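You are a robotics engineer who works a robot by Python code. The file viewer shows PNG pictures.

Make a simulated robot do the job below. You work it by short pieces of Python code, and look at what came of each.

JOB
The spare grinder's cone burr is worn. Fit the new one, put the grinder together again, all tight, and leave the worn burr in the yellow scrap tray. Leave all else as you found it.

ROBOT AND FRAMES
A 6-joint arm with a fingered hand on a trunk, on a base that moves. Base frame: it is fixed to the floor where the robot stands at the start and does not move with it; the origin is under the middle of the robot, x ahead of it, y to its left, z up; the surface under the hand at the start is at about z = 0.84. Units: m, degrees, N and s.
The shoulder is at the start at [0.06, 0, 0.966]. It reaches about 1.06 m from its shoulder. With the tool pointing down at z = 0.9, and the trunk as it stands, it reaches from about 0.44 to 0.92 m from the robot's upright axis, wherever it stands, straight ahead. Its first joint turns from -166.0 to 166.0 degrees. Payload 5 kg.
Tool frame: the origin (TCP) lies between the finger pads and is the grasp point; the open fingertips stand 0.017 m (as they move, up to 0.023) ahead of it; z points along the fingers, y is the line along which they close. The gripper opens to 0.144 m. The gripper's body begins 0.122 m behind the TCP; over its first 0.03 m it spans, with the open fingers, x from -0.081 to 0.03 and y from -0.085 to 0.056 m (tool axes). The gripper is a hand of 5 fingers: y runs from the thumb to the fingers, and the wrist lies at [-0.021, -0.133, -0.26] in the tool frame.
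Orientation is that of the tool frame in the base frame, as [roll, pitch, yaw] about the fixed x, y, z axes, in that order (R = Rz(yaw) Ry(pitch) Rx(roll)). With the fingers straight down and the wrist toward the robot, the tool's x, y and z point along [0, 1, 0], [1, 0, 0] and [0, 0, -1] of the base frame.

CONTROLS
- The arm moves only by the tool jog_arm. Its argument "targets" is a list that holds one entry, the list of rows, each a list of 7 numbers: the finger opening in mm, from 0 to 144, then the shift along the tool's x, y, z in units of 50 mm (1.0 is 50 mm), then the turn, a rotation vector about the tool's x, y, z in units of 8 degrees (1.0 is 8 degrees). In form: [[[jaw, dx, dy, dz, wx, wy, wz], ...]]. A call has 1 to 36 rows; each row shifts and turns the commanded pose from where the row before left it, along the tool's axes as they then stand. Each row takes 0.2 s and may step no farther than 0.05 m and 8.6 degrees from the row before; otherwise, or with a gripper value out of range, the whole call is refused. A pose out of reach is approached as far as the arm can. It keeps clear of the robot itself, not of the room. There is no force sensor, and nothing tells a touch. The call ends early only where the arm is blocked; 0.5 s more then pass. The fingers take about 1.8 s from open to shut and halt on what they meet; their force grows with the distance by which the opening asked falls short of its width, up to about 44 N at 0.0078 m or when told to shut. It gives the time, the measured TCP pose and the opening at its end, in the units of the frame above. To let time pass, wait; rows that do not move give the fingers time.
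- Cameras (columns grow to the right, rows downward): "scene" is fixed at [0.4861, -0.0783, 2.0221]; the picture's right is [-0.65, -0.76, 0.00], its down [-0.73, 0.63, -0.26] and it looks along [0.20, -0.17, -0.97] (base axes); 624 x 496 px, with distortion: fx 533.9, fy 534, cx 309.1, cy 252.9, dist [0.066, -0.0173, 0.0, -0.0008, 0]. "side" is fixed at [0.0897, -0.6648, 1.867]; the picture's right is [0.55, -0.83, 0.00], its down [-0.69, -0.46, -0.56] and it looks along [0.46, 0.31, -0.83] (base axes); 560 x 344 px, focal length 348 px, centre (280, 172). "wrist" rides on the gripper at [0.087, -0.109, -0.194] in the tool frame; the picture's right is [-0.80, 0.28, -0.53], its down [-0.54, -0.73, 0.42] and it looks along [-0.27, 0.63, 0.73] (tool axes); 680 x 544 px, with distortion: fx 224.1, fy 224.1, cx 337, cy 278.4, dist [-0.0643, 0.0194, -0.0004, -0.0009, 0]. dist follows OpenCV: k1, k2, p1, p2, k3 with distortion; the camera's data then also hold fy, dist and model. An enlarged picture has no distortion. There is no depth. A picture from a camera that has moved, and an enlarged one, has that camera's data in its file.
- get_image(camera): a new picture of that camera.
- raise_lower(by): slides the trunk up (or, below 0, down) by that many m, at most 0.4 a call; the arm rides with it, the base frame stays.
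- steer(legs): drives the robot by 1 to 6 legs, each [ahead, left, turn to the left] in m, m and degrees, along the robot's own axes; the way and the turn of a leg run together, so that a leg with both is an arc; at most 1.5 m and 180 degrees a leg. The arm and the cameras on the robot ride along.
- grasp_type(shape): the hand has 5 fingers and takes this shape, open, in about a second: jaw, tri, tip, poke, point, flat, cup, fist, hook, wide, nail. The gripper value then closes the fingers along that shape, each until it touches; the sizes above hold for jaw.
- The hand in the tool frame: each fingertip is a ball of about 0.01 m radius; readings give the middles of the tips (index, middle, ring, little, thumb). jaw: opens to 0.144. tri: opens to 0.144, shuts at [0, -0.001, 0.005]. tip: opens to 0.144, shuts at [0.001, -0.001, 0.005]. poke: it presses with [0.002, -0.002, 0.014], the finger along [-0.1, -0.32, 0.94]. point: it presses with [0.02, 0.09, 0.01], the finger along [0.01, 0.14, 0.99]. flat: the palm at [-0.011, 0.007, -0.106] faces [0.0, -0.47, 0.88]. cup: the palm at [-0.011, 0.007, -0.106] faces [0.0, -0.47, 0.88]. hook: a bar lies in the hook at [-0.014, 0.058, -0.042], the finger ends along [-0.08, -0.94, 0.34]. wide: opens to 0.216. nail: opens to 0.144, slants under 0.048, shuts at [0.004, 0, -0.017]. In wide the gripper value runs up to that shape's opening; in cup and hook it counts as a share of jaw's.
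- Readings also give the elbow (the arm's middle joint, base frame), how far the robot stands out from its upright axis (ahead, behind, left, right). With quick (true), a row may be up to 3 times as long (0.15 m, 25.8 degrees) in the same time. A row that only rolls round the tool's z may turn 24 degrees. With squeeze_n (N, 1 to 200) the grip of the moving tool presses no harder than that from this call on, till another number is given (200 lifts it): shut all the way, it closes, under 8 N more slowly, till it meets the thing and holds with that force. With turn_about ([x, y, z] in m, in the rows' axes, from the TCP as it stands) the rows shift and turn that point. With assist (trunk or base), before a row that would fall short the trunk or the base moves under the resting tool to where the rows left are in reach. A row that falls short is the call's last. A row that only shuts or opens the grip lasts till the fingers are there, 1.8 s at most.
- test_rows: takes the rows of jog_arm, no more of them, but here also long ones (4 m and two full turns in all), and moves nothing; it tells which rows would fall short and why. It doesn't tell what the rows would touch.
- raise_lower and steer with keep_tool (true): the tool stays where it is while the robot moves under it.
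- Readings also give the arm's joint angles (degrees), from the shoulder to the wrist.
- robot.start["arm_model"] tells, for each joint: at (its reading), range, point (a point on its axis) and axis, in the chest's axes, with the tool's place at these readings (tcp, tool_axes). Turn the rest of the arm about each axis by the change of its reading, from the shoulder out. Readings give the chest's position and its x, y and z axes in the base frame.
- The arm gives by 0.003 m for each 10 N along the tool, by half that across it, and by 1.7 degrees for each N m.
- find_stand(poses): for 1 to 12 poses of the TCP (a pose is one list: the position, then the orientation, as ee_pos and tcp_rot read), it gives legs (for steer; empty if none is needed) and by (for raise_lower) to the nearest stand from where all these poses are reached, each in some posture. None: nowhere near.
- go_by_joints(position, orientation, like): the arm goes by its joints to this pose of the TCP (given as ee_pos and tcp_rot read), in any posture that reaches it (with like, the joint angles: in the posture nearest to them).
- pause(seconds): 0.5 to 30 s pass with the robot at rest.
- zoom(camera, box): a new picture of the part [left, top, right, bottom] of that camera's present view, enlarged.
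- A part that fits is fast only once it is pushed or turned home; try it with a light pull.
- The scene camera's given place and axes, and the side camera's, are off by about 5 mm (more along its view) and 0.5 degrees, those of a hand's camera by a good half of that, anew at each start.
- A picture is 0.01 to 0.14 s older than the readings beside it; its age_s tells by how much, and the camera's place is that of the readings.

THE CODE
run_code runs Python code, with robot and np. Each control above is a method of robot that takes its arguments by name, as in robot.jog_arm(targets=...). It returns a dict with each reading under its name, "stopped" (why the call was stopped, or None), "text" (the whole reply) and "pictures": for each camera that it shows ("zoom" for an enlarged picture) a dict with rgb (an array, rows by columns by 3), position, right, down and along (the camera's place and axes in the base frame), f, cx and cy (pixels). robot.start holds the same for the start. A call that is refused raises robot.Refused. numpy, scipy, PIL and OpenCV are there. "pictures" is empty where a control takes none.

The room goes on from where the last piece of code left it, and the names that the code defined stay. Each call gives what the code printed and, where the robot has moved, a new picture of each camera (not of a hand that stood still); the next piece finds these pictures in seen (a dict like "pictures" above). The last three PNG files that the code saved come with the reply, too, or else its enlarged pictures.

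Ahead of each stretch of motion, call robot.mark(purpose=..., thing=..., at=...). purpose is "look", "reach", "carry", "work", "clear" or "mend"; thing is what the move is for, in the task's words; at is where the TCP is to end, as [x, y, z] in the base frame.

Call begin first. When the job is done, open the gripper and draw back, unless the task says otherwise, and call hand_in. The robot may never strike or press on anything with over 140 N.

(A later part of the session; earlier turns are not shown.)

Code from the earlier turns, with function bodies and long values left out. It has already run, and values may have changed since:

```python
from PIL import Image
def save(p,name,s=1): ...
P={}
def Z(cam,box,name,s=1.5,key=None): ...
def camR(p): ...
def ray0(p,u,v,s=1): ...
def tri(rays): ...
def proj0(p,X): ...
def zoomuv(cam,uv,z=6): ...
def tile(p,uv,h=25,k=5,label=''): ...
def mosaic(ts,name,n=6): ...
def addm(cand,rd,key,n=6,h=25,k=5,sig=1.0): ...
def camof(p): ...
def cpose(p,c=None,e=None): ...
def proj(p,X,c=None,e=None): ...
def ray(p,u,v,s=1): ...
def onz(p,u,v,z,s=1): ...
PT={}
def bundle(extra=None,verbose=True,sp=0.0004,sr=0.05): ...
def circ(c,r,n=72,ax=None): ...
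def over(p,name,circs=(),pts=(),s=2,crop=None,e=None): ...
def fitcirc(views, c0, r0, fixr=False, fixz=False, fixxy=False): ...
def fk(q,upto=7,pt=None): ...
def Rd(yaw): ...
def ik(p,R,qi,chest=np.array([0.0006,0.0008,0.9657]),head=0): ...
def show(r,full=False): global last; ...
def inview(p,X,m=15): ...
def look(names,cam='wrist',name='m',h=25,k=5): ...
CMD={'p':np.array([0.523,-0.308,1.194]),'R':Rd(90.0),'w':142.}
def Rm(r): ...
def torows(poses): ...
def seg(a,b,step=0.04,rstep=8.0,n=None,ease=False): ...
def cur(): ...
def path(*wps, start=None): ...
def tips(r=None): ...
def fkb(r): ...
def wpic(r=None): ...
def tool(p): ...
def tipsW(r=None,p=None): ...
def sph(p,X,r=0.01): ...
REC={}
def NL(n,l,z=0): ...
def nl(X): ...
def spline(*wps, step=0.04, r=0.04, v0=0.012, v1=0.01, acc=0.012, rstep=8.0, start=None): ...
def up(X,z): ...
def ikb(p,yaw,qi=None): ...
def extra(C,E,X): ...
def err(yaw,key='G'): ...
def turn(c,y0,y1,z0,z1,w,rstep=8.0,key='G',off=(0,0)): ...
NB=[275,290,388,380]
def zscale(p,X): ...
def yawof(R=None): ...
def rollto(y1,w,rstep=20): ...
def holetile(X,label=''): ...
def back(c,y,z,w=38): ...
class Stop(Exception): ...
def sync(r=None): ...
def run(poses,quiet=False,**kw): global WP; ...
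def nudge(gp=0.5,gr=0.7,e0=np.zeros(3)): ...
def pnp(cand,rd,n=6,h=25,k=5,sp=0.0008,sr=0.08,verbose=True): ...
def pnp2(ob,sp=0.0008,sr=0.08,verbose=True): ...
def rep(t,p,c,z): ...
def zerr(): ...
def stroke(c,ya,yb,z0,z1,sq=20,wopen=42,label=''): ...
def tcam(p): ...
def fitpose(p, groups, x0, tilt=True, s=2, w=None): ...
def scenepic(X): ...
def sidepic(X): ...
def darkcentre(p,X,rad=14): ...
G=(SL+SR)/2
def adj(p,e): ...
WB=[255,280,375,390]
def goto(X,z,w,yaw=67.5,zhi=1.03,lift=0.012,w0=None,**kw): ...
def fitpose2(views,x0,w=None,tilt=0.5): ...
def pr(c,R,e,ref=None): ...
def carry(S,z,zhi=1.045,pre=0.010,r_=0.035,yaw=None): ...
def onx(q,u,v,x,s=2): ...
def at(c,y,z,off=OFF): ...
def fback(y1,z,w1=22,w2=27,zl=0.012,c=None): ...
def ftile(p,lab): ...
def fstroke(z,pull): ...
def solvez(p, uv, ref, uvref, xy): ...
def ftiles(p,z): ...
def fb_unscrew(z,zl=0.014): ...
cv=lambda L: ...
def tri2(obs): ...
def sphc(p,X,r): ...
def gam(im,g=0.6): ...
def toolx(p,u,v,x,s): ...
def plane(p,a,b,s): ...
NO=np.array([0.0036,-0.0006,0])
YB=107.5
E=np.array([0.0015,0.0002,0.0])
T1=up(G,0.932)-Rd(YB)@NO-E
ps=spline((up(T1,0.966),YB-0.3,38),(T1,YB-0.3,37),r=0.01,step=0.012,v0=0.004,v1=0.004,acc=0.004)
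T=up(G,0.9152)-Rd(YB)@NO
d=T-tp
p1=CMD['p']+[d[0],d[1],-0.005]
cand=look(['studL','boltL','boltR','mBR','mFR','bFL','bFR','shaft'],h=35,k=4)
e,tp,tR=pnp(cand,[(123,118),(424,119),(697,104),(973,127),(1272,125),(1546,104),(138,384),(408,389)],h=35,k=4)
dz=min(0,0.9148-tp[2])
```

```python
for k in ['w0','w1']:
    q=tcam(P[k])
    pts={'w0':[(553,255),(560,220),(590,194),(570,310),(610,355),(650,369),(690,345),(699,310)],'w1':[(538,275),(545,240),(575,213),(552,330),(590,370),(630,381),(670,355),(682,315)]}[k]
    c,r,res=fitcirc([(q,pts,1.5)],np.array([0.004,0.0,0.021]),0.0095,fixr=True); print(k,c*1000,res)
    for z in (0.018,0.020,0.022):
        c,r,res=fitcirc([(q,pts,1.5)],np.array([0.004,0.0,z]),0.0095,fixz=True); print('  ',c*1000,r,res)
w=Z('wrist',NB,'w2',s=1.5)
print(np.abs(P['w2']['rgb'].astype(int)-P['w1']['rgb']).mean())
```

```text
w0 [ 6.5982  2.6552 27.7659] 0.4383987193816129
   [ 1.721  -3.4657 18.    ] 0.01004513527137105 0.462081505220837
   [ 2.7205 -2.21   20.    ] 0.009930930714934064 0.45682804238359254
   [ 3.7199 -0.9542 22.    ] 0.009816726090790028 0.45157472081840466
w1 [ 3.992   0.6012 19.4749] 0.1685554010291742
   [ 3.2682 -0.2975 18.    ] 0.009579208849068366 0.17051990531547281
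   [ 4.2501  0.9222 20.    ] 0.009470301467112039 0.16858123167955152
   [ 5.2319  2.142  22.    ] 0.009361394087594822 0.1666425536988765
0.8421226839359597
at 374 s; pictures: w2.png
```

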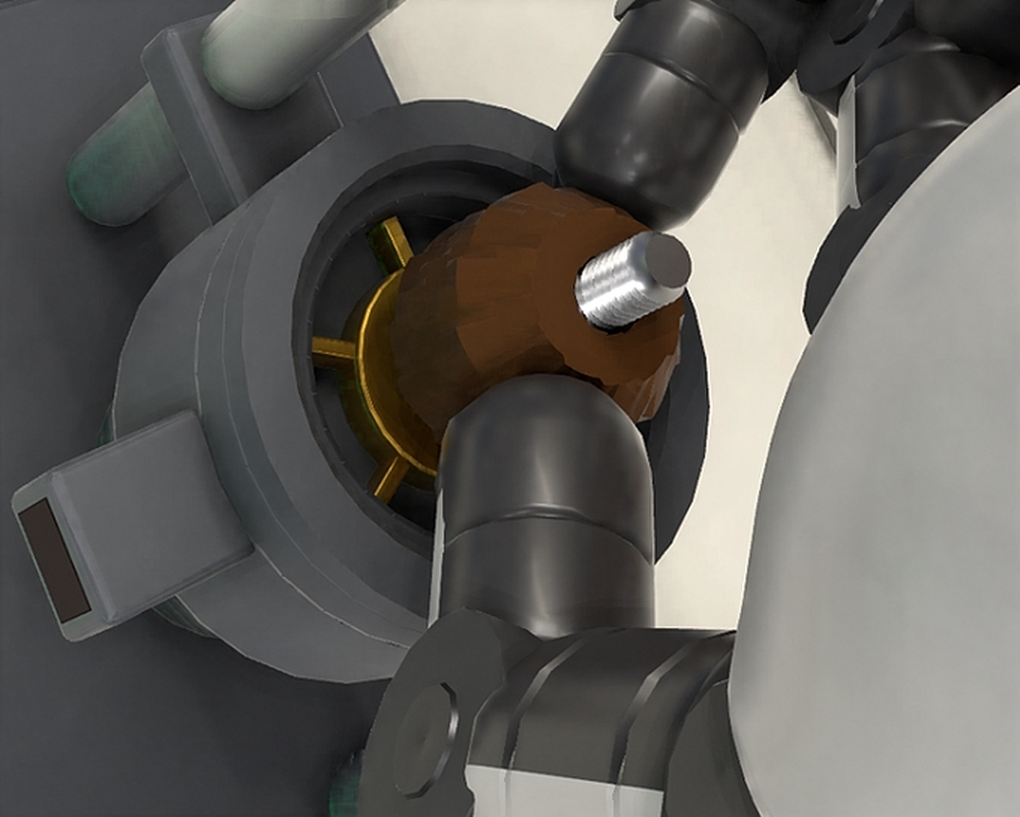

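```python
robot.mark(purpose='carry',thing='worn cone burr',at=[0.5736,-0.3062,0.945])
run(path(dict(p=CMD['p']+[0,0,0.018],step=0.004)))
w=Z('wrist',NB,'w2',s=1.5)
```

```text
t 375.3 pos [0.573, -0.3074, 0.9463] rot [-179.9, -0.1, 107.5] w 0.0214 stop None
   ee err [1.  1.  1.3] cam err [ 2.4 -0.4  0.8] deg [ 0.01 -0.07  0.34] q [54.0, 8.8, 0.0, 101.0, 18.8, 74.6, -108.5] chest [0.1021, 0.0291, 0.9662]
tips [[3.6, 20.1, -15.7], [-12.6, -3.4, -83.7], [2.5, -23.7, -17.8]]
at 375 s; pictures: scene, wrist, side, w2.png
```

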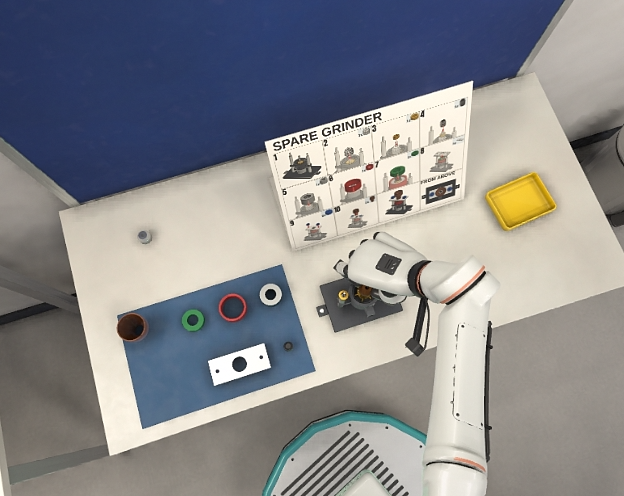

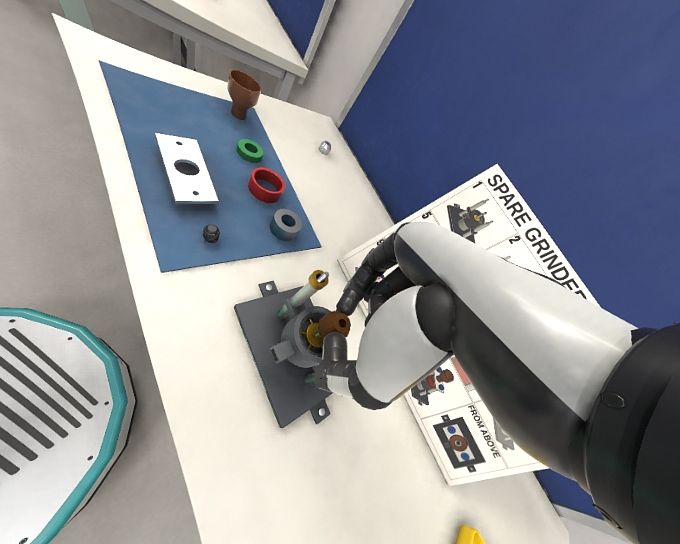

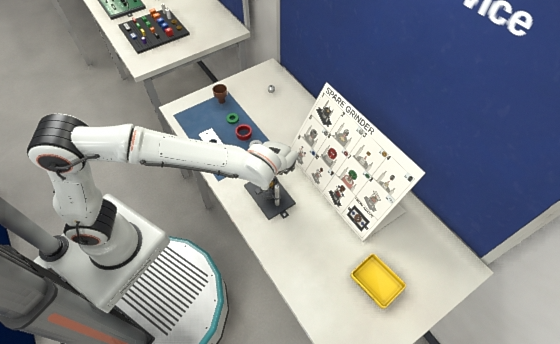

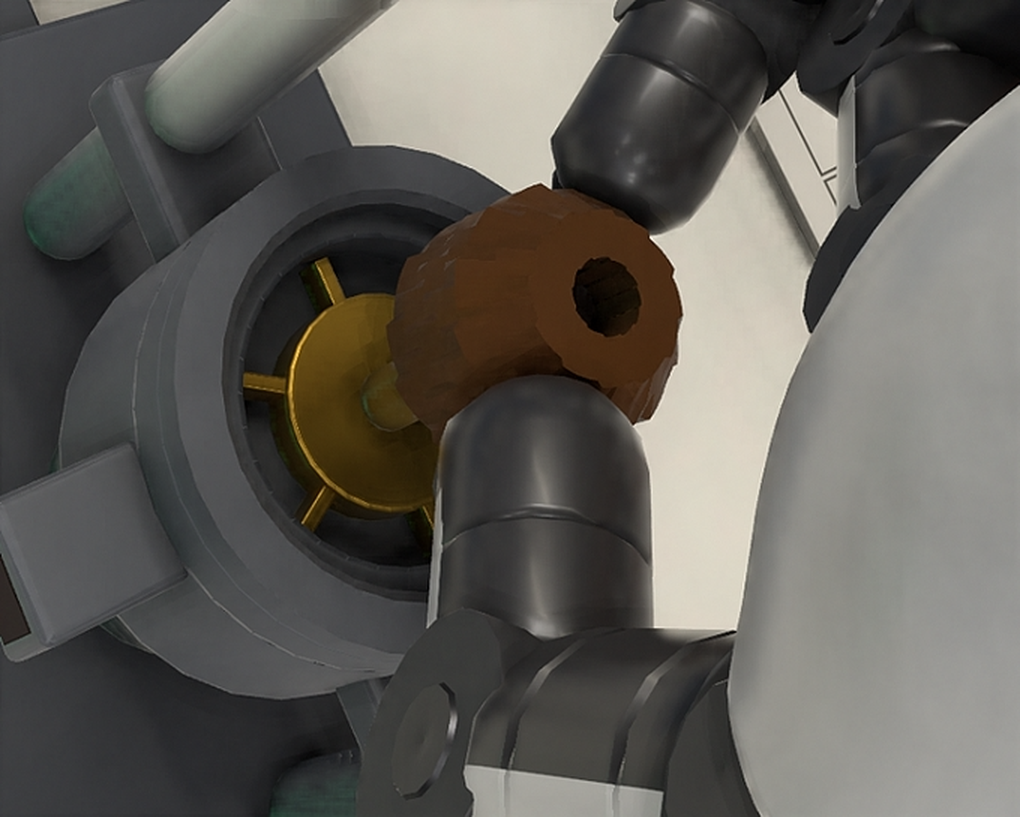

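```python
s=scenepic(np.array([0.50,-0.735,0.85])); dd=sidepic(np.array([0.50,-0.735,0.85]))
save(s,'s.png',1.5); save(dd,'d.png',1.5)
TR=np.array([0.50,-0.735,0.85])
ps=path(dict(p=up(CMD['p'],0.972),step=0.006))
ps+=spline((up(CMD['p'],1.01),),([0.52,-0.62,1.0],50),(up(TR,0.93),35),(up(TR,0.862),35),start=ps[-1],r=0.05)
print(len(ps)); print(robot.test_rows(targets=[torows(ps)])['text'])
```

```text
21
every row is in reach
fingertips at the last pose, as now bent (base frame): [[0.519, -0.748, 0.879], [0.493, -0.739, 0.947], [0.472, -0.75, 0.956], [0.457, -0.759, 0.963], [0.493, -0.714, 0.881]]
at 375 s; pictures: scene, wrist, side, s.png, d.png
```

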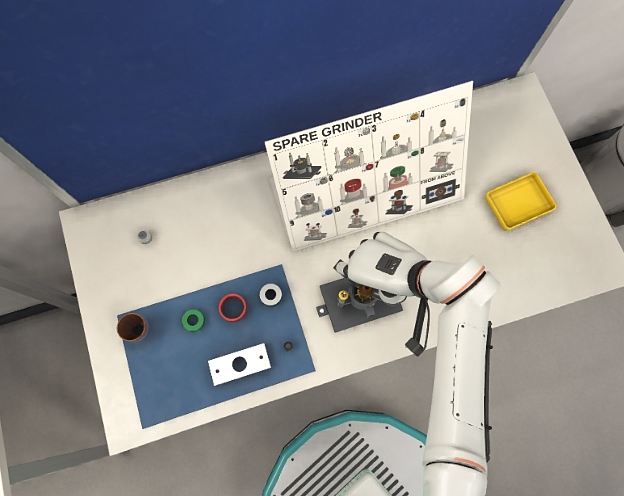

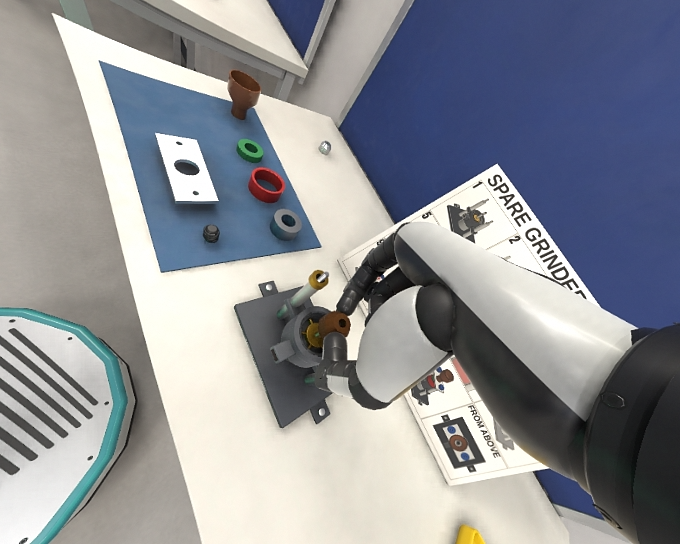

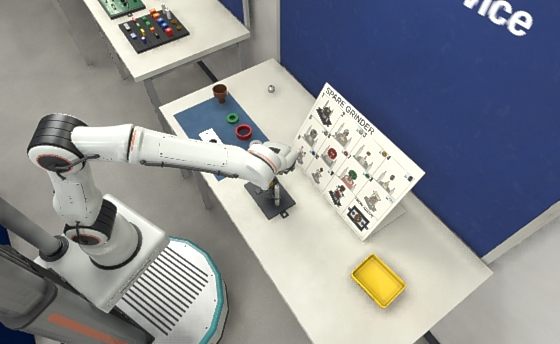

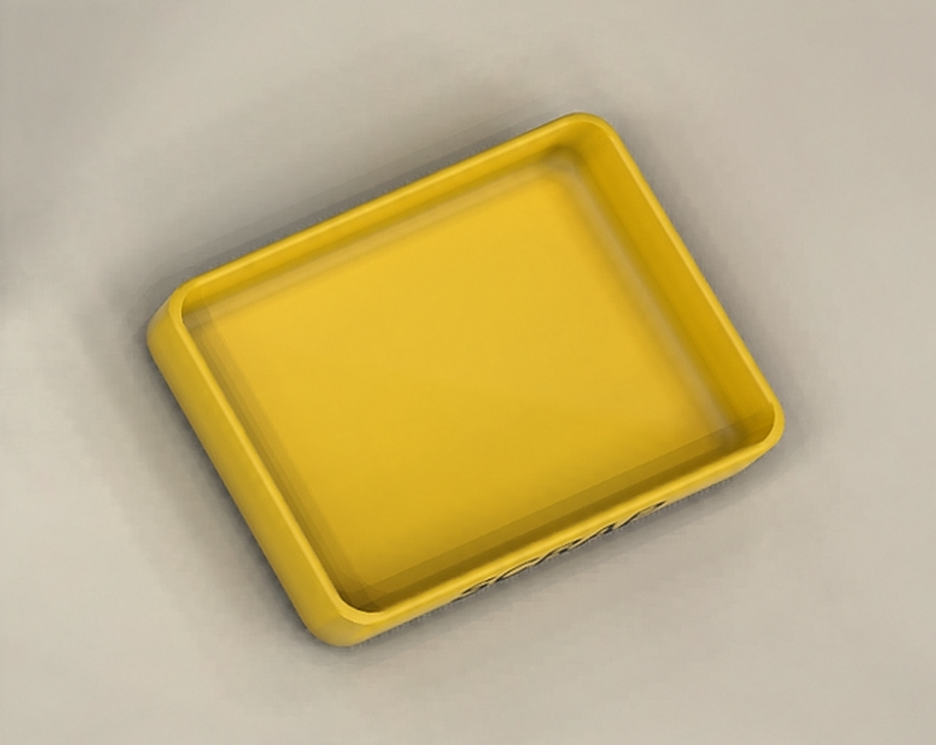

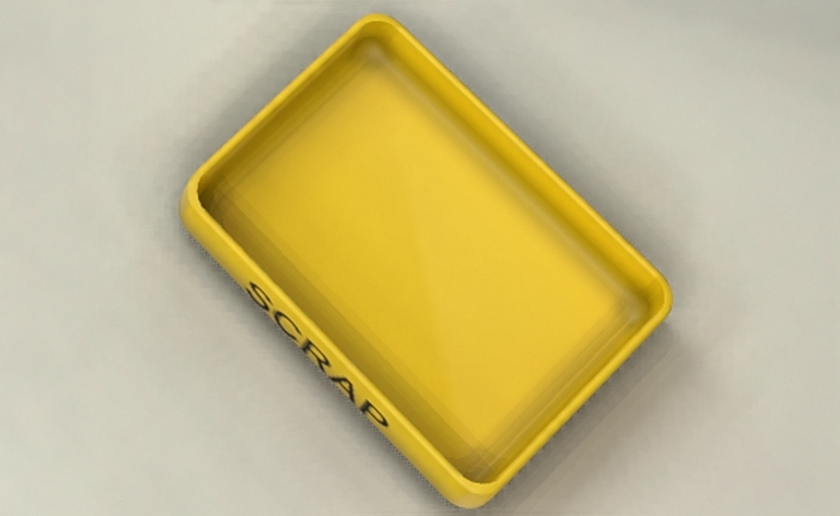

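```python
prs=[((176,295),(377,17)),((597,118),(668,295)),((775,437),(480,489)),((352,616),(193,195))]
C=[]
for a,b in prs:
    X,r_=tri([ray(s,*a,1.5),ray(dd,*b,1.5)]); C.append(X); print(X,r_)
C=np.array(C); print(C.mean(0),[np.linalg.norm(C[i]-C[(i+1)%4]) for i in range(4)], np.degrees(np.arctan2(*(C[0]-C[1])[[1,0]])))
```

```text
[ 0.5638 -0.6864  0.8616] [np.float64(1.3), np.float64(1.3)]
[ 0.5285 -0.8033  0.8628] [np.float64(0.3), np.float64(0.3)]
[ 0.4404 -0.777   0.8593] [np.float64(0.9), np.float64(0.9)]
[ 0.4757 -0.6614  0.8578] [np.float64(0.3), np.float64(0.3)]
[ 0.5021 -0.732   0.8604] [np.float64(0.12206512280992948), np.float64(0.09205711962815068), np.float64(0.12088147746996886), np.float64(0.09164393790426206)] 73.2268202157297
at 375 s; pictures: none, as the robot has not moved
```

```python
TR=np.array([0.502,-0.732,0.85])-Rd(35)@[0.003,-0.002,0]
robot.mark(purpose='carry',thing='worn cone burr',at=[round(TR[0],3),round(TR[1],3),0.845])
ps=path(dict(p=up(CMD['p'],0.970),step=0.006))
ps+=spline((up(CMD['p'],1.012),),([0.52,-0.62,1.0],50),(up(TR,0.93),35),(up(TR,0.853),35),start=ps[-1],r=0.05,step=0.035,v0=0.008,acc=0.008,v1=0.006)
print(len(ps))
run(ps)
w=Z('wrist',WB,'w2',s=1.5); dd=sidepic(np.array([0.50,-0.735,0.85])); save(dd,'d.png',1.5)
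```

```text
24
t 380.5 pos [0.5049, -0.7358, 0.8546] rot [-179.9, 0.0, 35.5] w 0.0217 stop None
   ee err [ 4.2 -0.4  1.6] cam err [ 3.7 -0.3  0.9] deg [0.01 0.07 0.55] q [69.8, 51.7, 0.0, 49.1, -0.4, 51.3, -35.3] chest [0.1032, 0.0277, 0.9657]
tips [[3.6, 20.1, -15.7], [-12.6, -3.4, -83.7], [2.5, -23.7, -17.8]]
at 380 s; pictures: scene, wrist, side, w2.png, d.png
```

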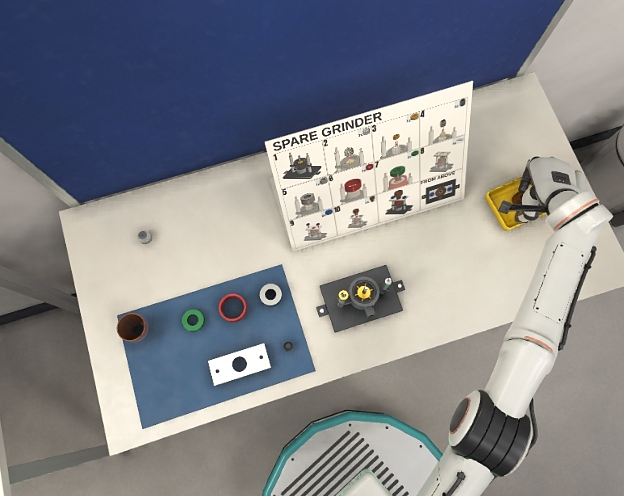

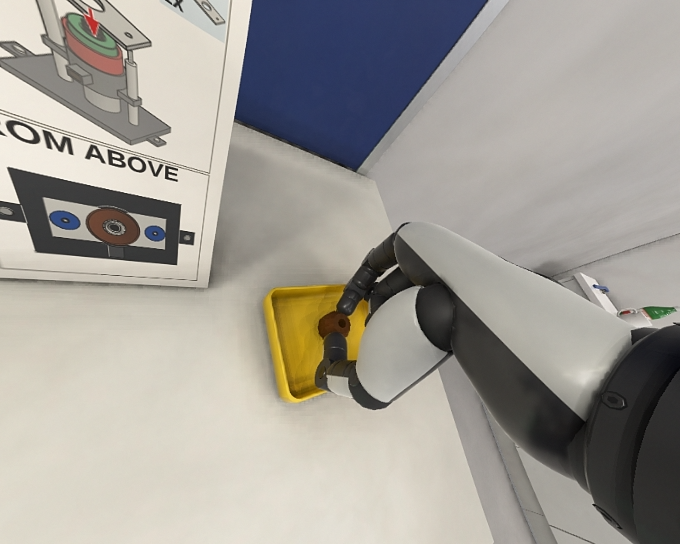

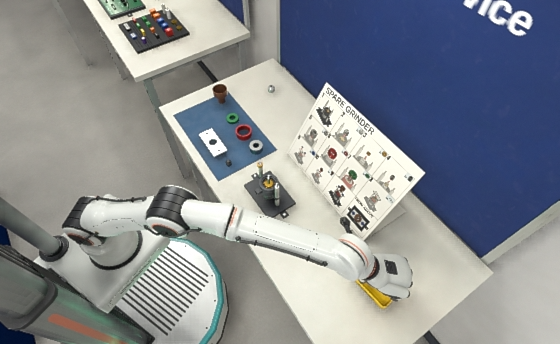

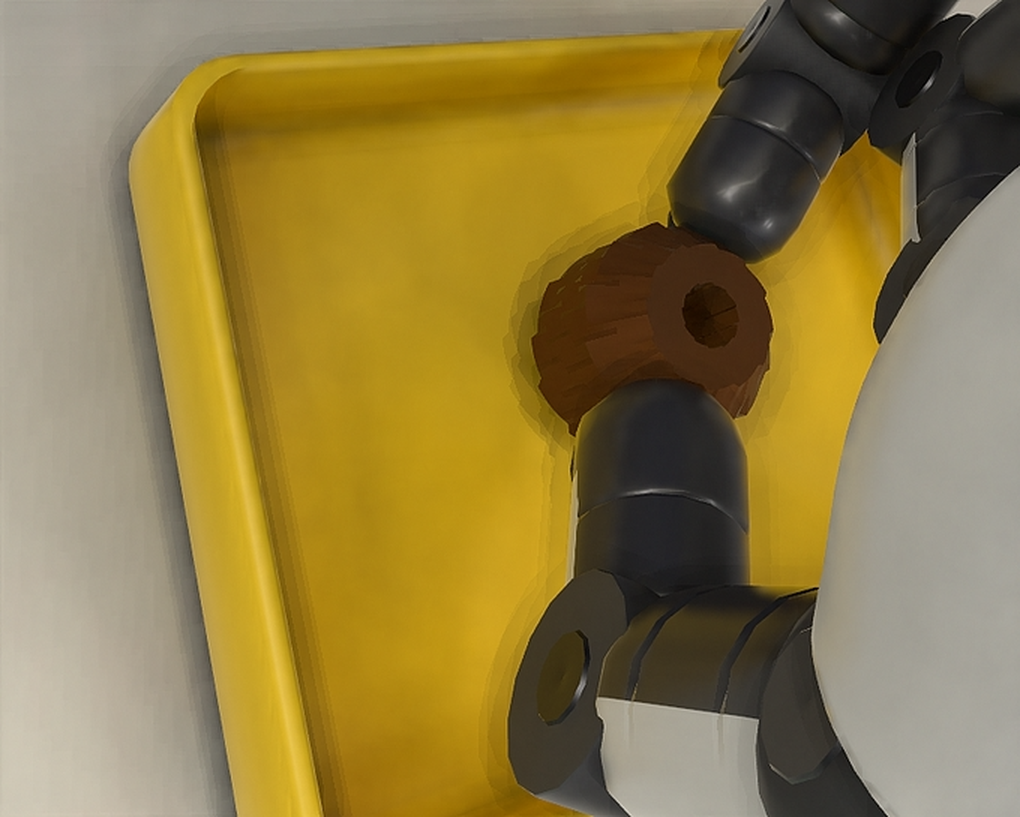

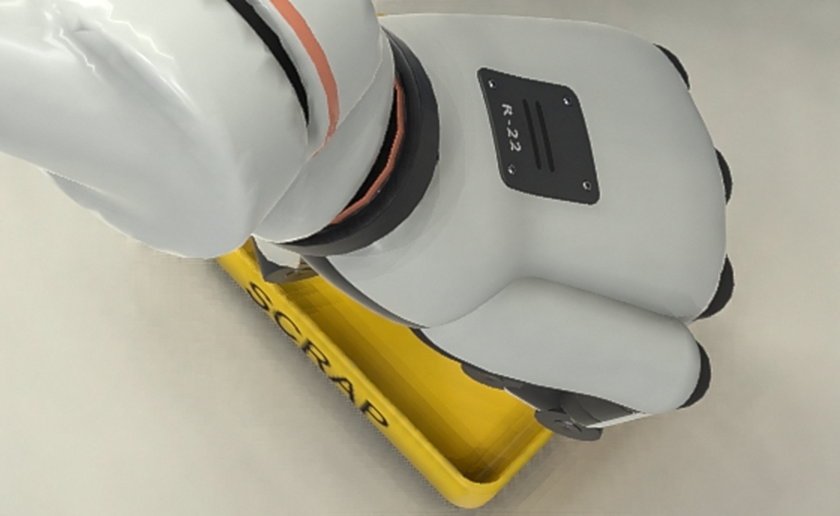

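```python
run(path(dict(p=CMD['p']+[-0.003,0.001,-0.0095],step=0.0035)),quiet=True)
robot.mark(purpose='clear',thing='worn cone burr',at=[round(TR[0],3),round(TR[1],3),0.845])
run(path(dict(w=35,n=1)))
w=Z('wrist',WB,'w2',s=1.2)
Z('scene',[330,262,398,316],'s8',s=1.6); Z('side',[245,160,295,195],'d8',s=1.8)
```

```text
t 381.4 pos [0.5028, -0.7344, 0.849] rot [-179.6, 0.2, 35.4] w 0.021 stop None
   ee err [ 5.1 -0.   5.5] cam err [5.6 0.5 3.6] deg [0.23 0.26 0.39] q [69.8, 51.6, 0.0, 50.1, -0.1, 50.4, -35.2] chest [0.1033, 0.0279, 0.9658]
t 382.9 pos [0.5011, -0.7346, 0.8486] rot [-179.8, 0.1, 35.4] w 0.0366 stop None
   ee err [ 3.4 -0.2  5.1] cam err [4.4 0.4 4. ] deg [-0.03  0.21  0.43] q [69.9, 51.5, 0.0, 50.3, 0.0, 50.2, -35.2] chest [0.1031, 0.0281, 0.9657]
tips [[2.7, 27.4, -16.1], [-11.8, -5.7, -67.1], [1.6, -31.5, -17.6]]
at 383 s; pictures: scene, wrist, side, w2.png, s8.png, d8.png
```

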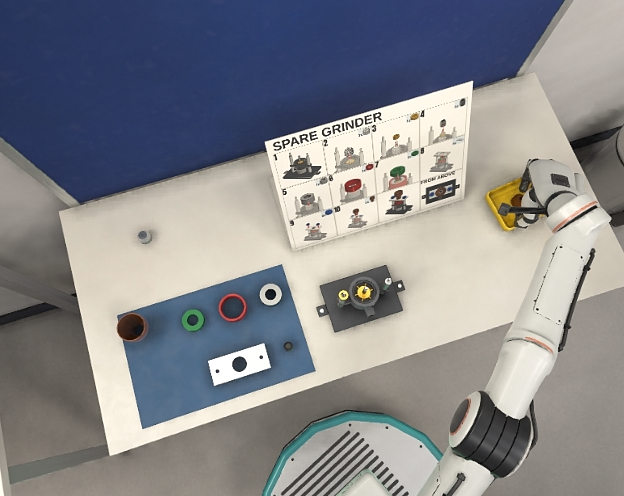

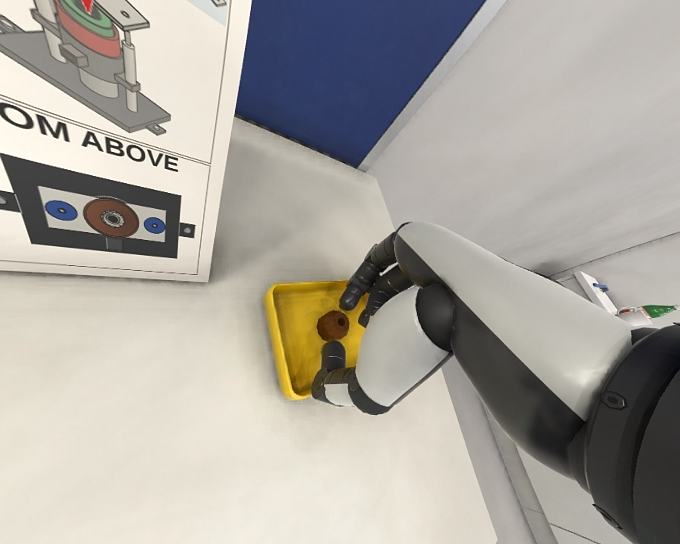

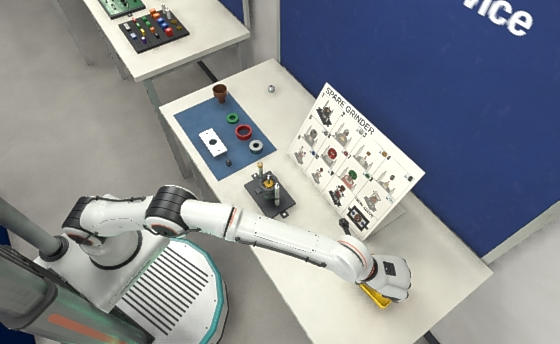

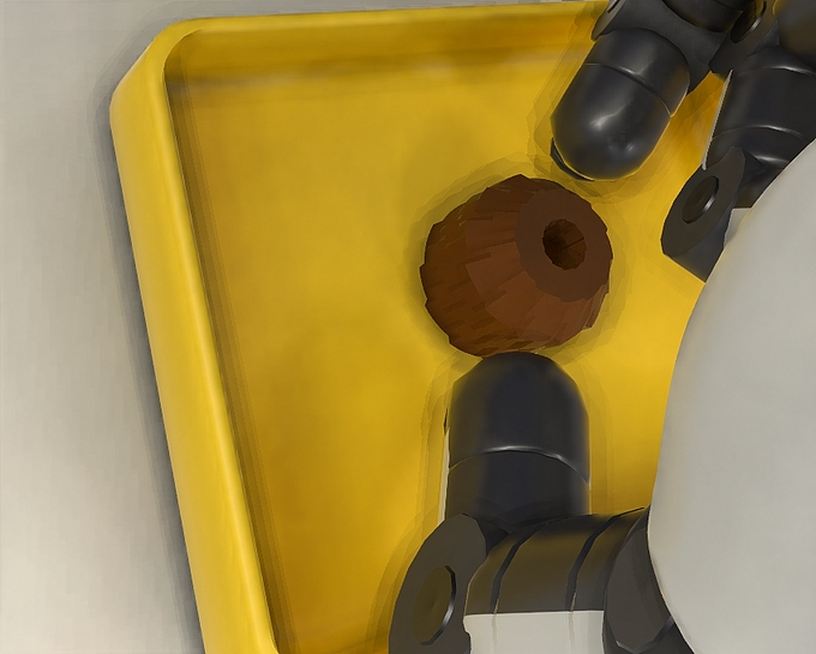

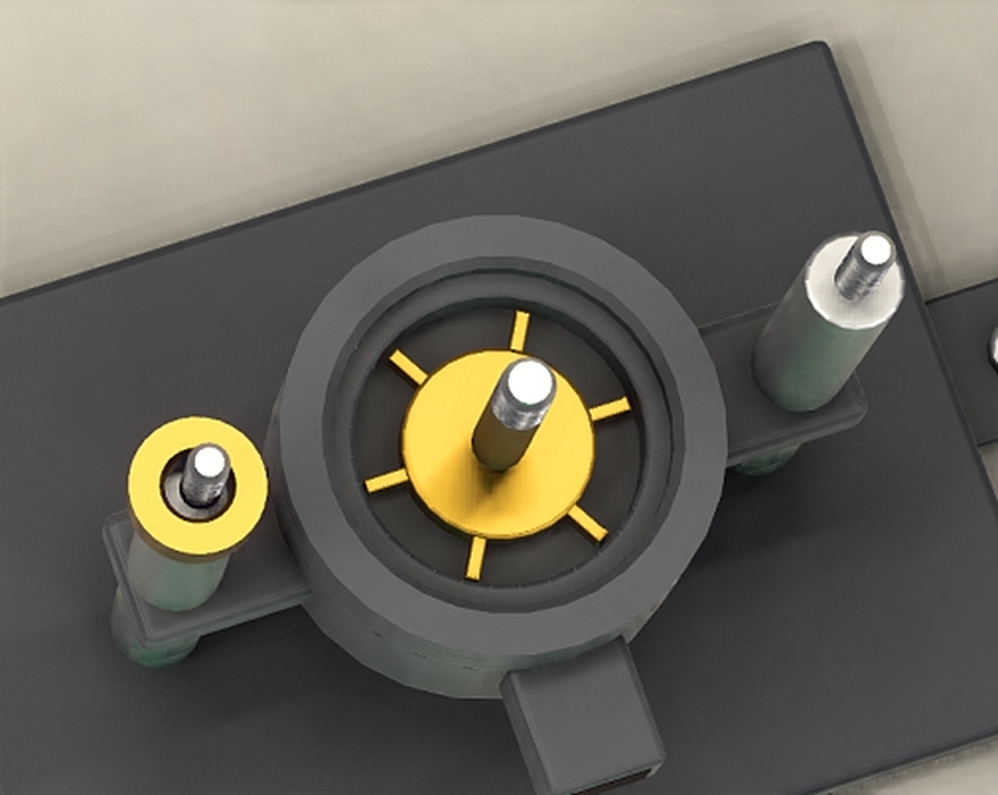

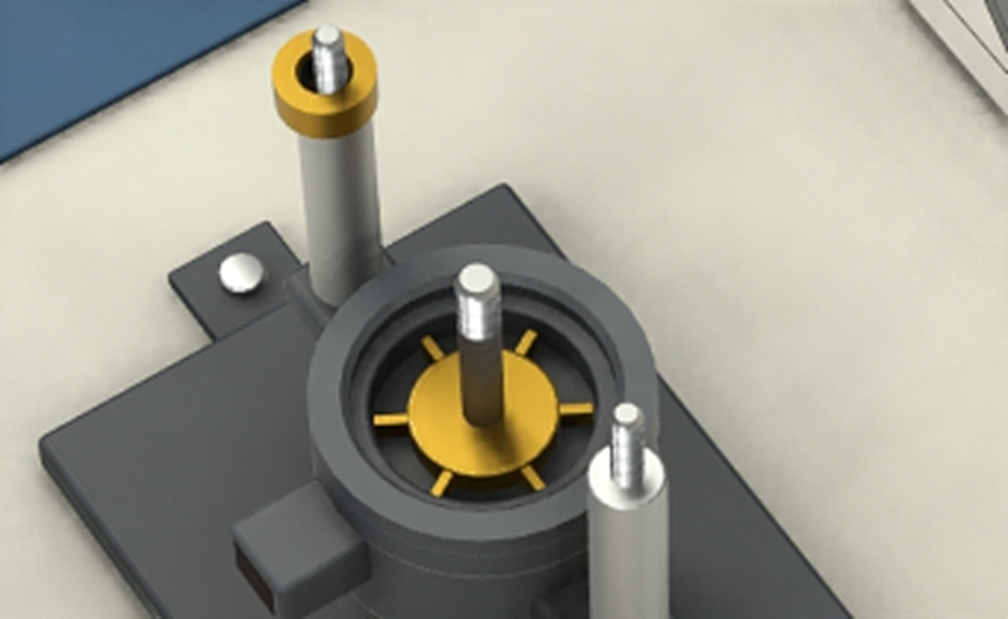

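```python
s=scenepic(PT['burr']); dd=sidepic(PT['burr'])
a=tile(s,proj(s,PT['burr']),70,6); b=tile(dd,proj(dd,PT['burr']),70,6)
Image.fromarray(np.hstack([a,b])).save('m.png')
Z('scene',[320,140,420,220],'b2',s=2.2)
```

```text
at 383 s; pictures: m.png, b2.png
```

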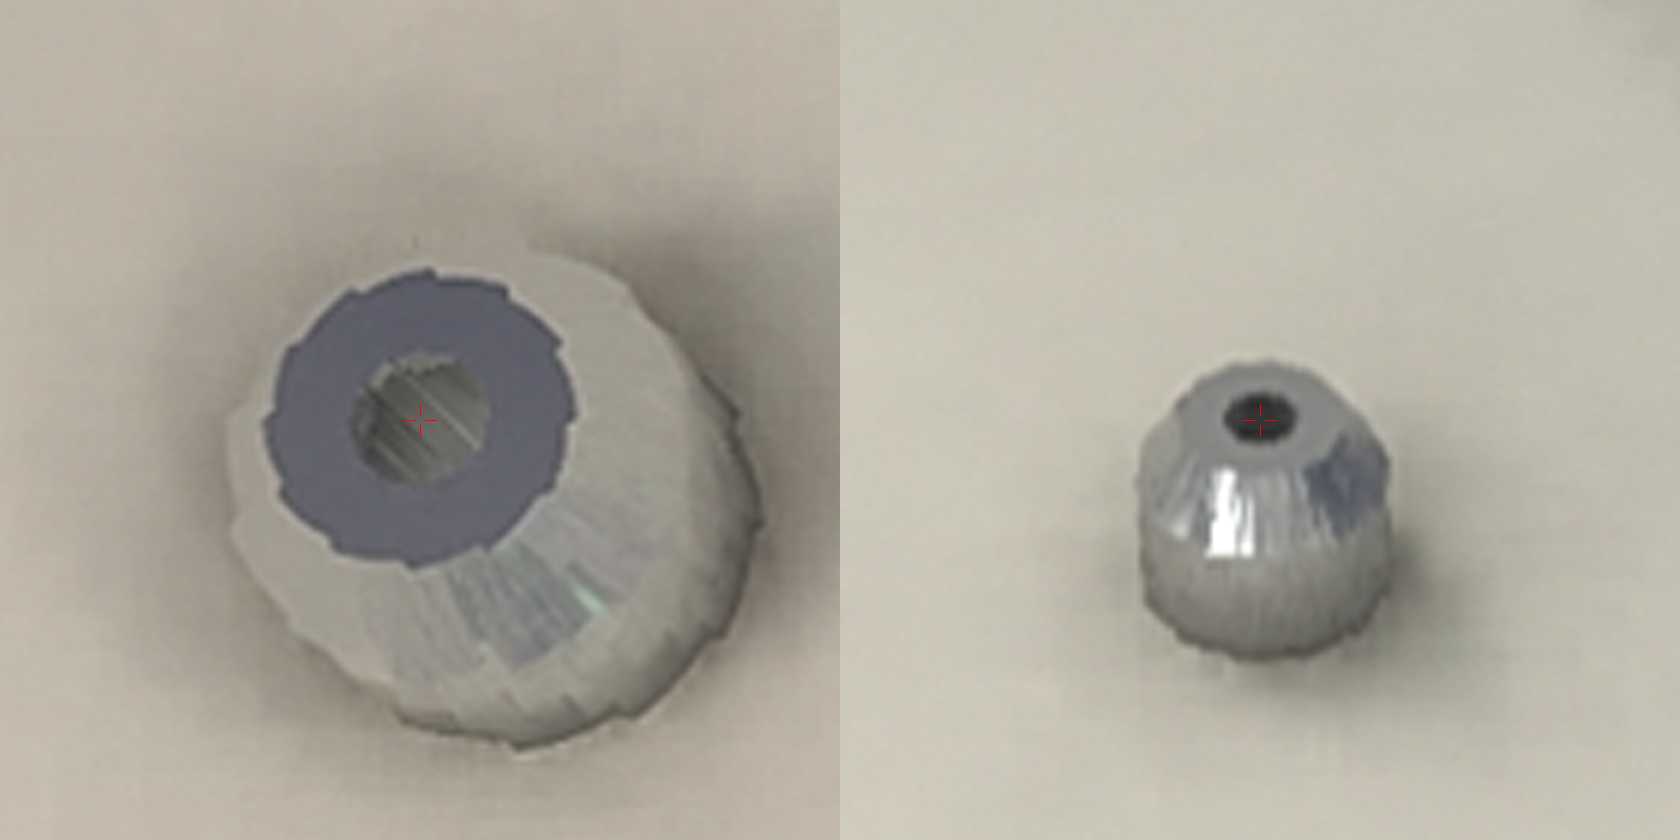

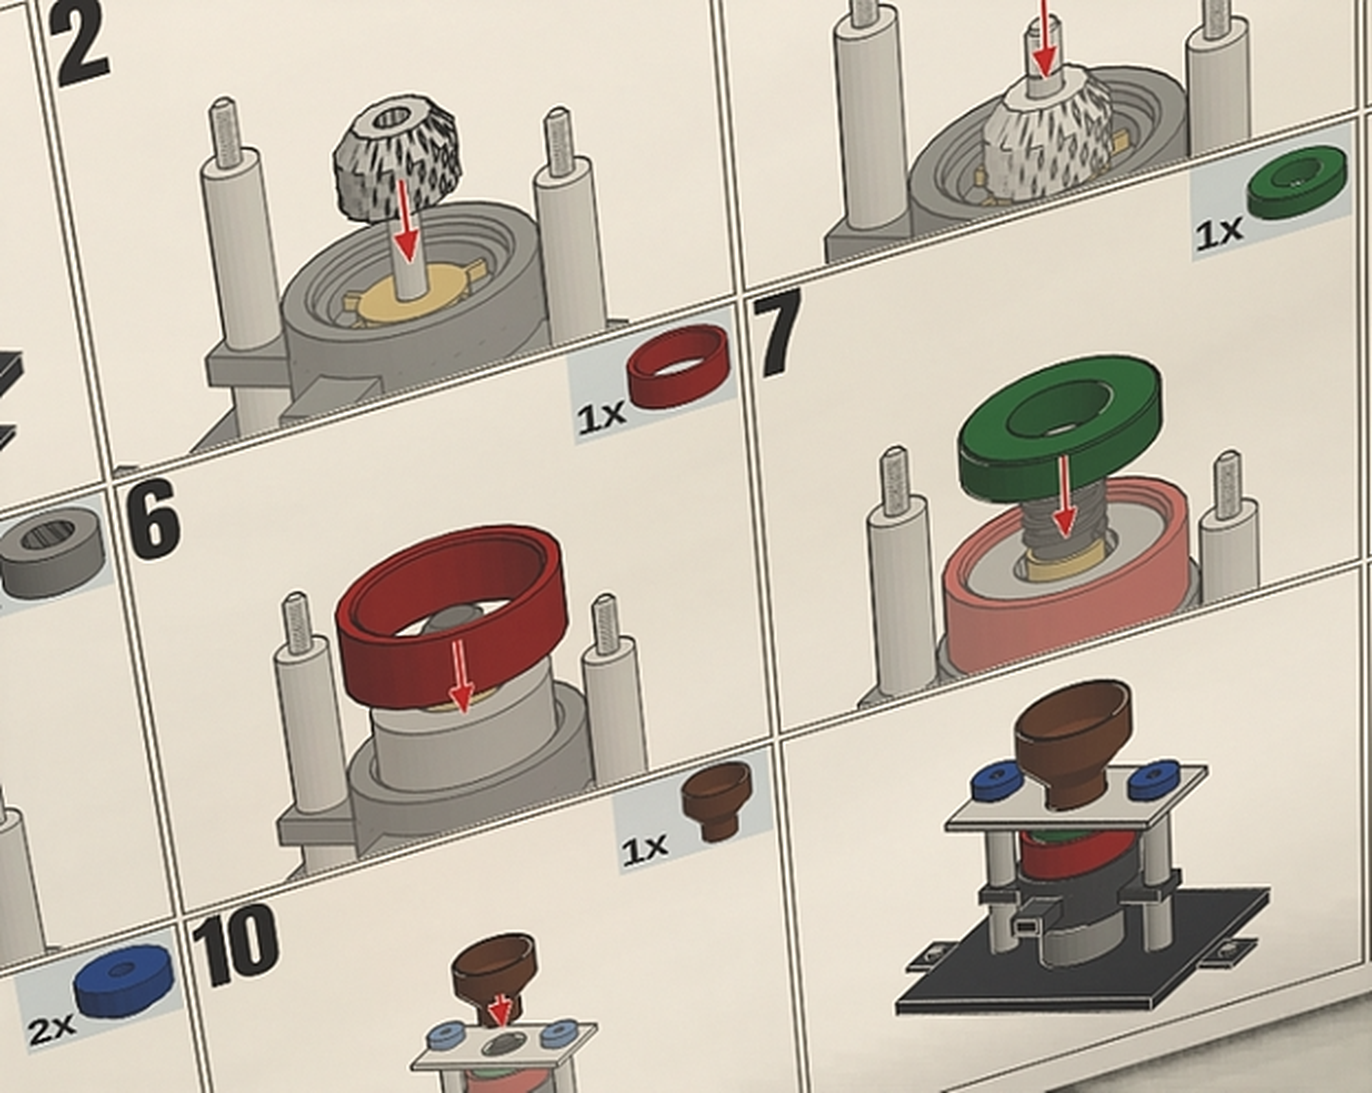

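```python
NBU=PT['burr'].copy()
X,r_=tri([ray(s,*(proj(s,NBU)+[0,-1/6]),1),ray(dd,*(proj(dd,NBU)+[0,-2/6]),1)]); print(X,r_)
ps=path(dict(p=CMD['p']+[0,0,0.02],step=0.008))
ps+=spline((up(CMD['p'],0.96),),([0.50,-0.55,1.04],50),([0.60,-0.25,1.05],67.5),([0.80,-0.07,1.01],75),(up(NBU,0.95),78),start=ps[-1],r=0.09,step=0.045)
print(len(ps)); print(robot.test_rows(targets=[torows(ps)])['text'])
for y in (67.5,78,88):
    ps2=path(dict(p=[0.6,-0.25,1.05],yaw=67.5,n=1),dict(p=up(NBU,0.95),yaw=y,n=1),dict(p=up(NBU+[0.005,0,0],0.853),n=1))
    print(y,robot.test_rows(targets=[torows(ps2)])['text'][:300])
```

```text
[ 0.9985 -0.0205  0.8625] [np.float64(0.0), np.float64(0.0)]
30
every row is in reach
fingertips at the last pose, as now bent (base frame): [[1.027, -0.02, 0.968], [0.991, -0.028, 1.02], [0.983, -0.049, 1.033], [0.977, -0.066, 1.043], [0.969, -0.009, 0.97]]
67.5 every row is in reach
fingertips at the last pose, as now bent (base frame): [[1.031, -0.025, 0.87], [0.995, -0.026, 0.922], [0.982, -0.046, 0.935], [0.974, -0.061, 0.945], [0.976, -0.003, 0.872]]
78 every row is in reach
fingertips at the last pose, as now bent (base frame): [[1.032, -0.02, 0.87], [0.996, -0.028, 0.922], [0.988, -0.049, 0.935], [0.982, -0.066, 0.945], [0.974, -0.009, 0.872]]
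88 every row is in reach
fingertips at the last pose, as now bent (base frame): [[1.032, -0.015, 0.87], [0.998, -0.029, 0.922], [0.994, -0.052, 0.935], [0.991, -0.068, 0.945], [0.973, -0.014, 0.872]]
at 383 s; pictures: scene, wrist, side
```

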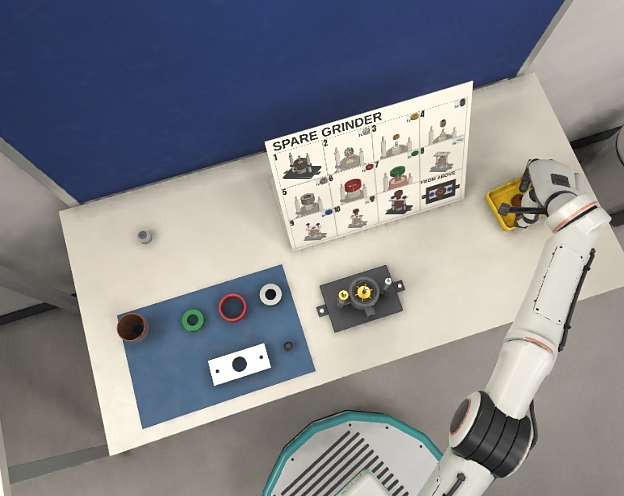

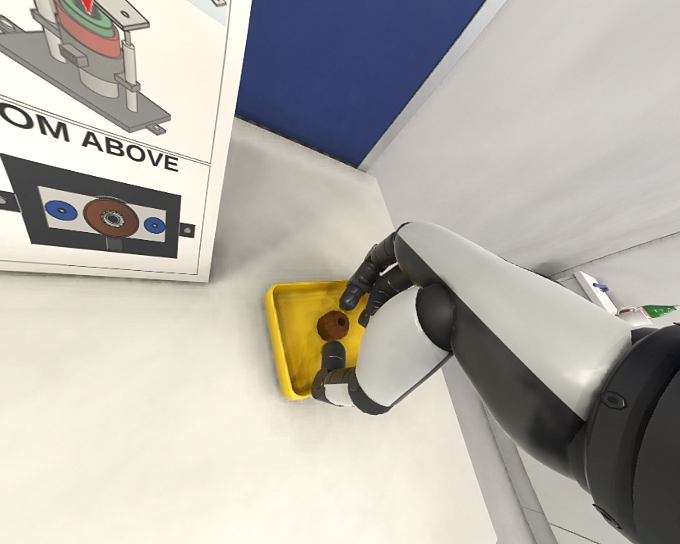

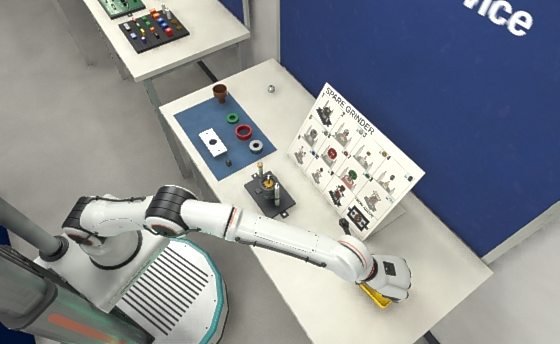

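```python
NBU=np.array([0.9986,-0.0204,0.8622])
robot.mark(purpose='clear',thing='worn cone burr',at=[0.5,-0.71,0.94])
ps=path(dict(p=CMD['p']+[0,0,0.024],step=0.008))
ps+=spline((up(CMD['p'],0.92),),([0.5,-0.71,0.945],38),start=ps[-1],r=0.02,step=0.03)
run(ps,quiet=True)
robot.mark(purpose='reach',thing='new cone burr',at=[0.9986,-0.0204,0.858])
r=show(robot.grasp_type(shape='tri')); CMD['w']=144
T=up(NBU,0.893)-Rd(75)@[0,-0.001,0]
ps=spline(([0.50,-0.55,1.04],50,100),([0.60,-0.25,1.055],67.5,50),([0.80,-0.07,1.01],72,46),(up(T,0.955),75,46),(T,75,46),r=0.08,step=0.045,v1=0.006)
print(len(ps)); run(ps)
w=Z('wrist',WB,'w2',s=1.5); s=scenepic(NBU); dd=sidepic(NBU); save(dd,'d.png',1.5)
```

```text
t 385.0 pos [0.5054, -0.7124, 0.9452] rot [179.9, 0.0, 38.2] w 0.0365 stop None
   ee err [ 5.4 -2.4  0.2] cam err [ 5.6 -1.2 -0.9] deg [-0.15 -0.    0.13] q [69.5, 45.5, 0.0, 47.1, -3.2, 61.1, -38.9] chest [0.1032, 0.0279, 0.9656]
t 385.9 pos [0.5053, -0.7124, 0.9449] rot [180.0, 0.0, 38.2] w 0.1342 stop None
26
t 391.7 pos [1.0017, -0.0151, 0.8932] rot [-180.0, -0.1, 75.4] w 0.0468 stop None
   ee err [2.1 5.6 0.2] cam err [ 1.9  5.5 -0.5] deg [ 0.02 -0.06  0.29] q [2.7, 48.5, 0.0, 49.0, -24.1, 54.1, 2.1] chest [0.1054, 0.0304, 0.9654]
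tips [[11.9, 33.5, 5.5], [-12.2, 33.1, 5.2], [0.2, -34.9, 4.2]]
at 392 s; pictures: scene, wrist, side, w2.png, d.png
```

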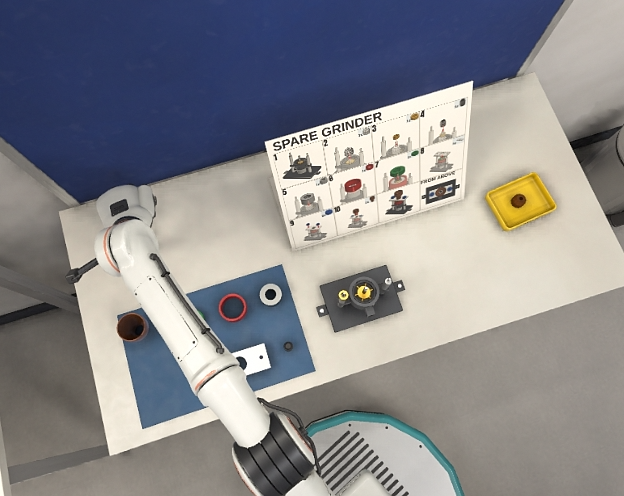

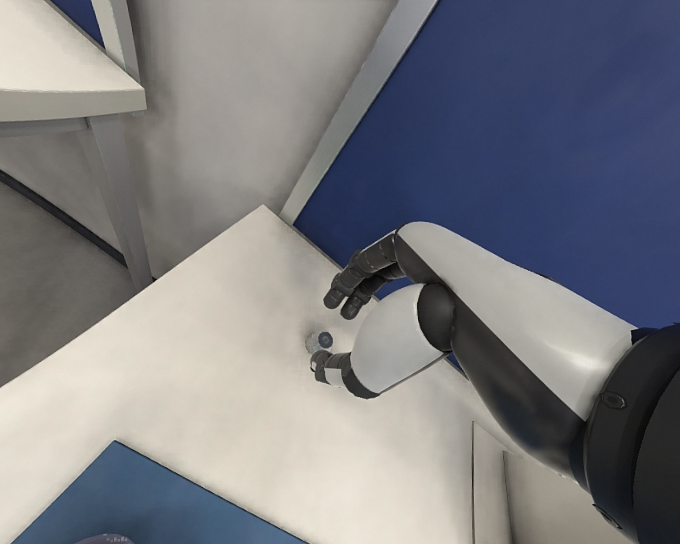

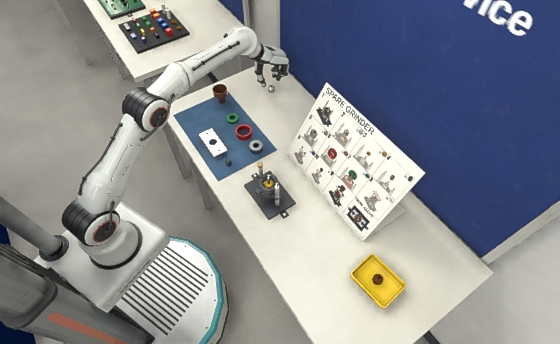

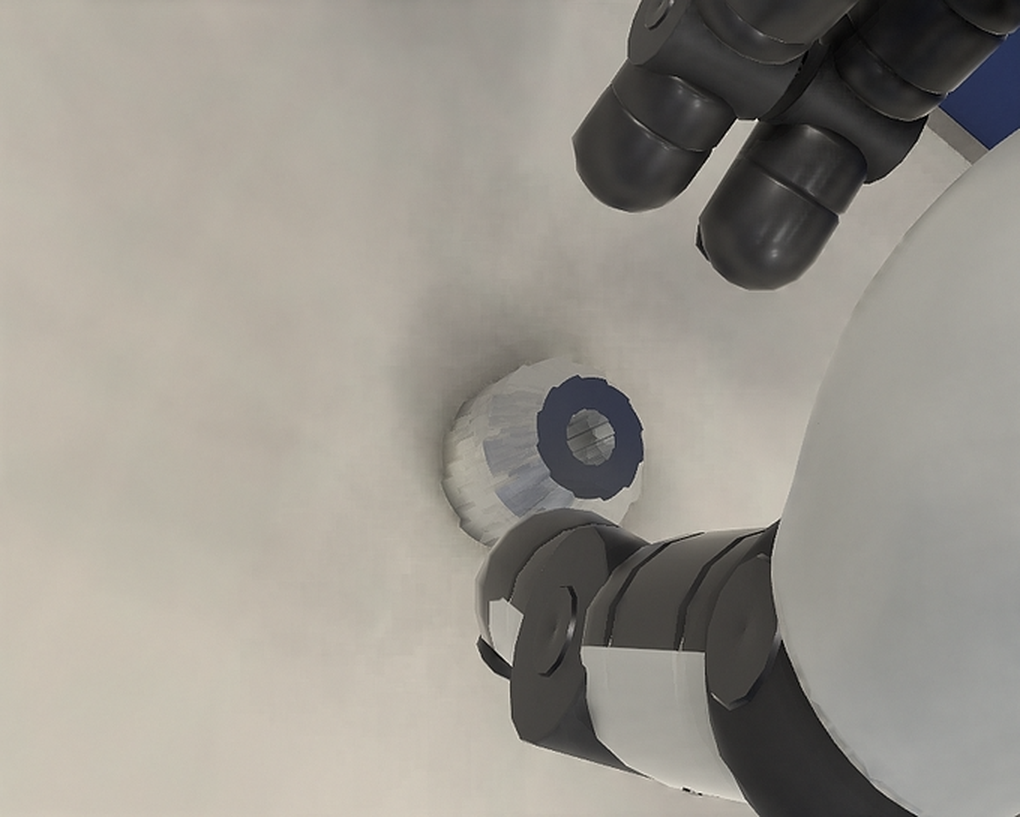

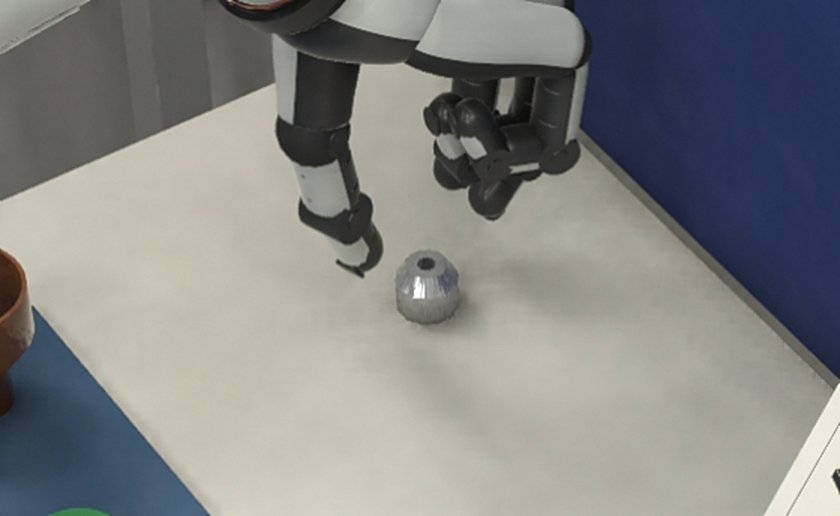

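```python
tp,tR=tool(w); X=onz(w,590.5,437,0.8622,1.5); print(X,tp,tR.T@(X-tp)*1000)
tpm=(tp+np.array(last['ee_pos']))/2
d=np.r_[(X-Rd(75)@[0,-0.001,0]-tp)[:2],0.8585-tpm[2]]; print(d*1000)
p1=CMD['p']+[d[0],d[1],-0.012]
run(path(dict(p=p1,step=0.008),dict(p=CMD['p']+d+[0,0,0.004],w=42,step=0.008),dict(p=CMD['p']+d,step=0.003)))
w=Z('wrist',NB,'w2',s=1.5); dd=sidepic(NBU); save(dd,'d.png',1.5)
```

```text
[ 0.9982 -0.0205  0.8622] [ 1.0014 -0.0151  0.8925] [-5.9997 -1.7642 30.2473]
[ -2.2296  -5.6026 -34.3265]
t 394.3 pos [0.9971, -0.0238, 0.8595] rot [-180.0, -0.1, 75.4] w 0.0439 stop None
   ee err [-0.2  2.5  0.8] cam err [-0.7  3.2 -0.8] deg [ 0.07 -0.1   0.37] q [3.5, 48.3, 0.0, 54.3, -22.6, 48.1, 4.1] chest [0.1054, 0.0303, 0.9654]
tips [[11.9, 31.7, 6.3], [-11.1, 31.0, 5.4], [0.6, -32.5, 4.0]]
at 394 s; pictures: scene, wrist, side, w2.png, d.png
```

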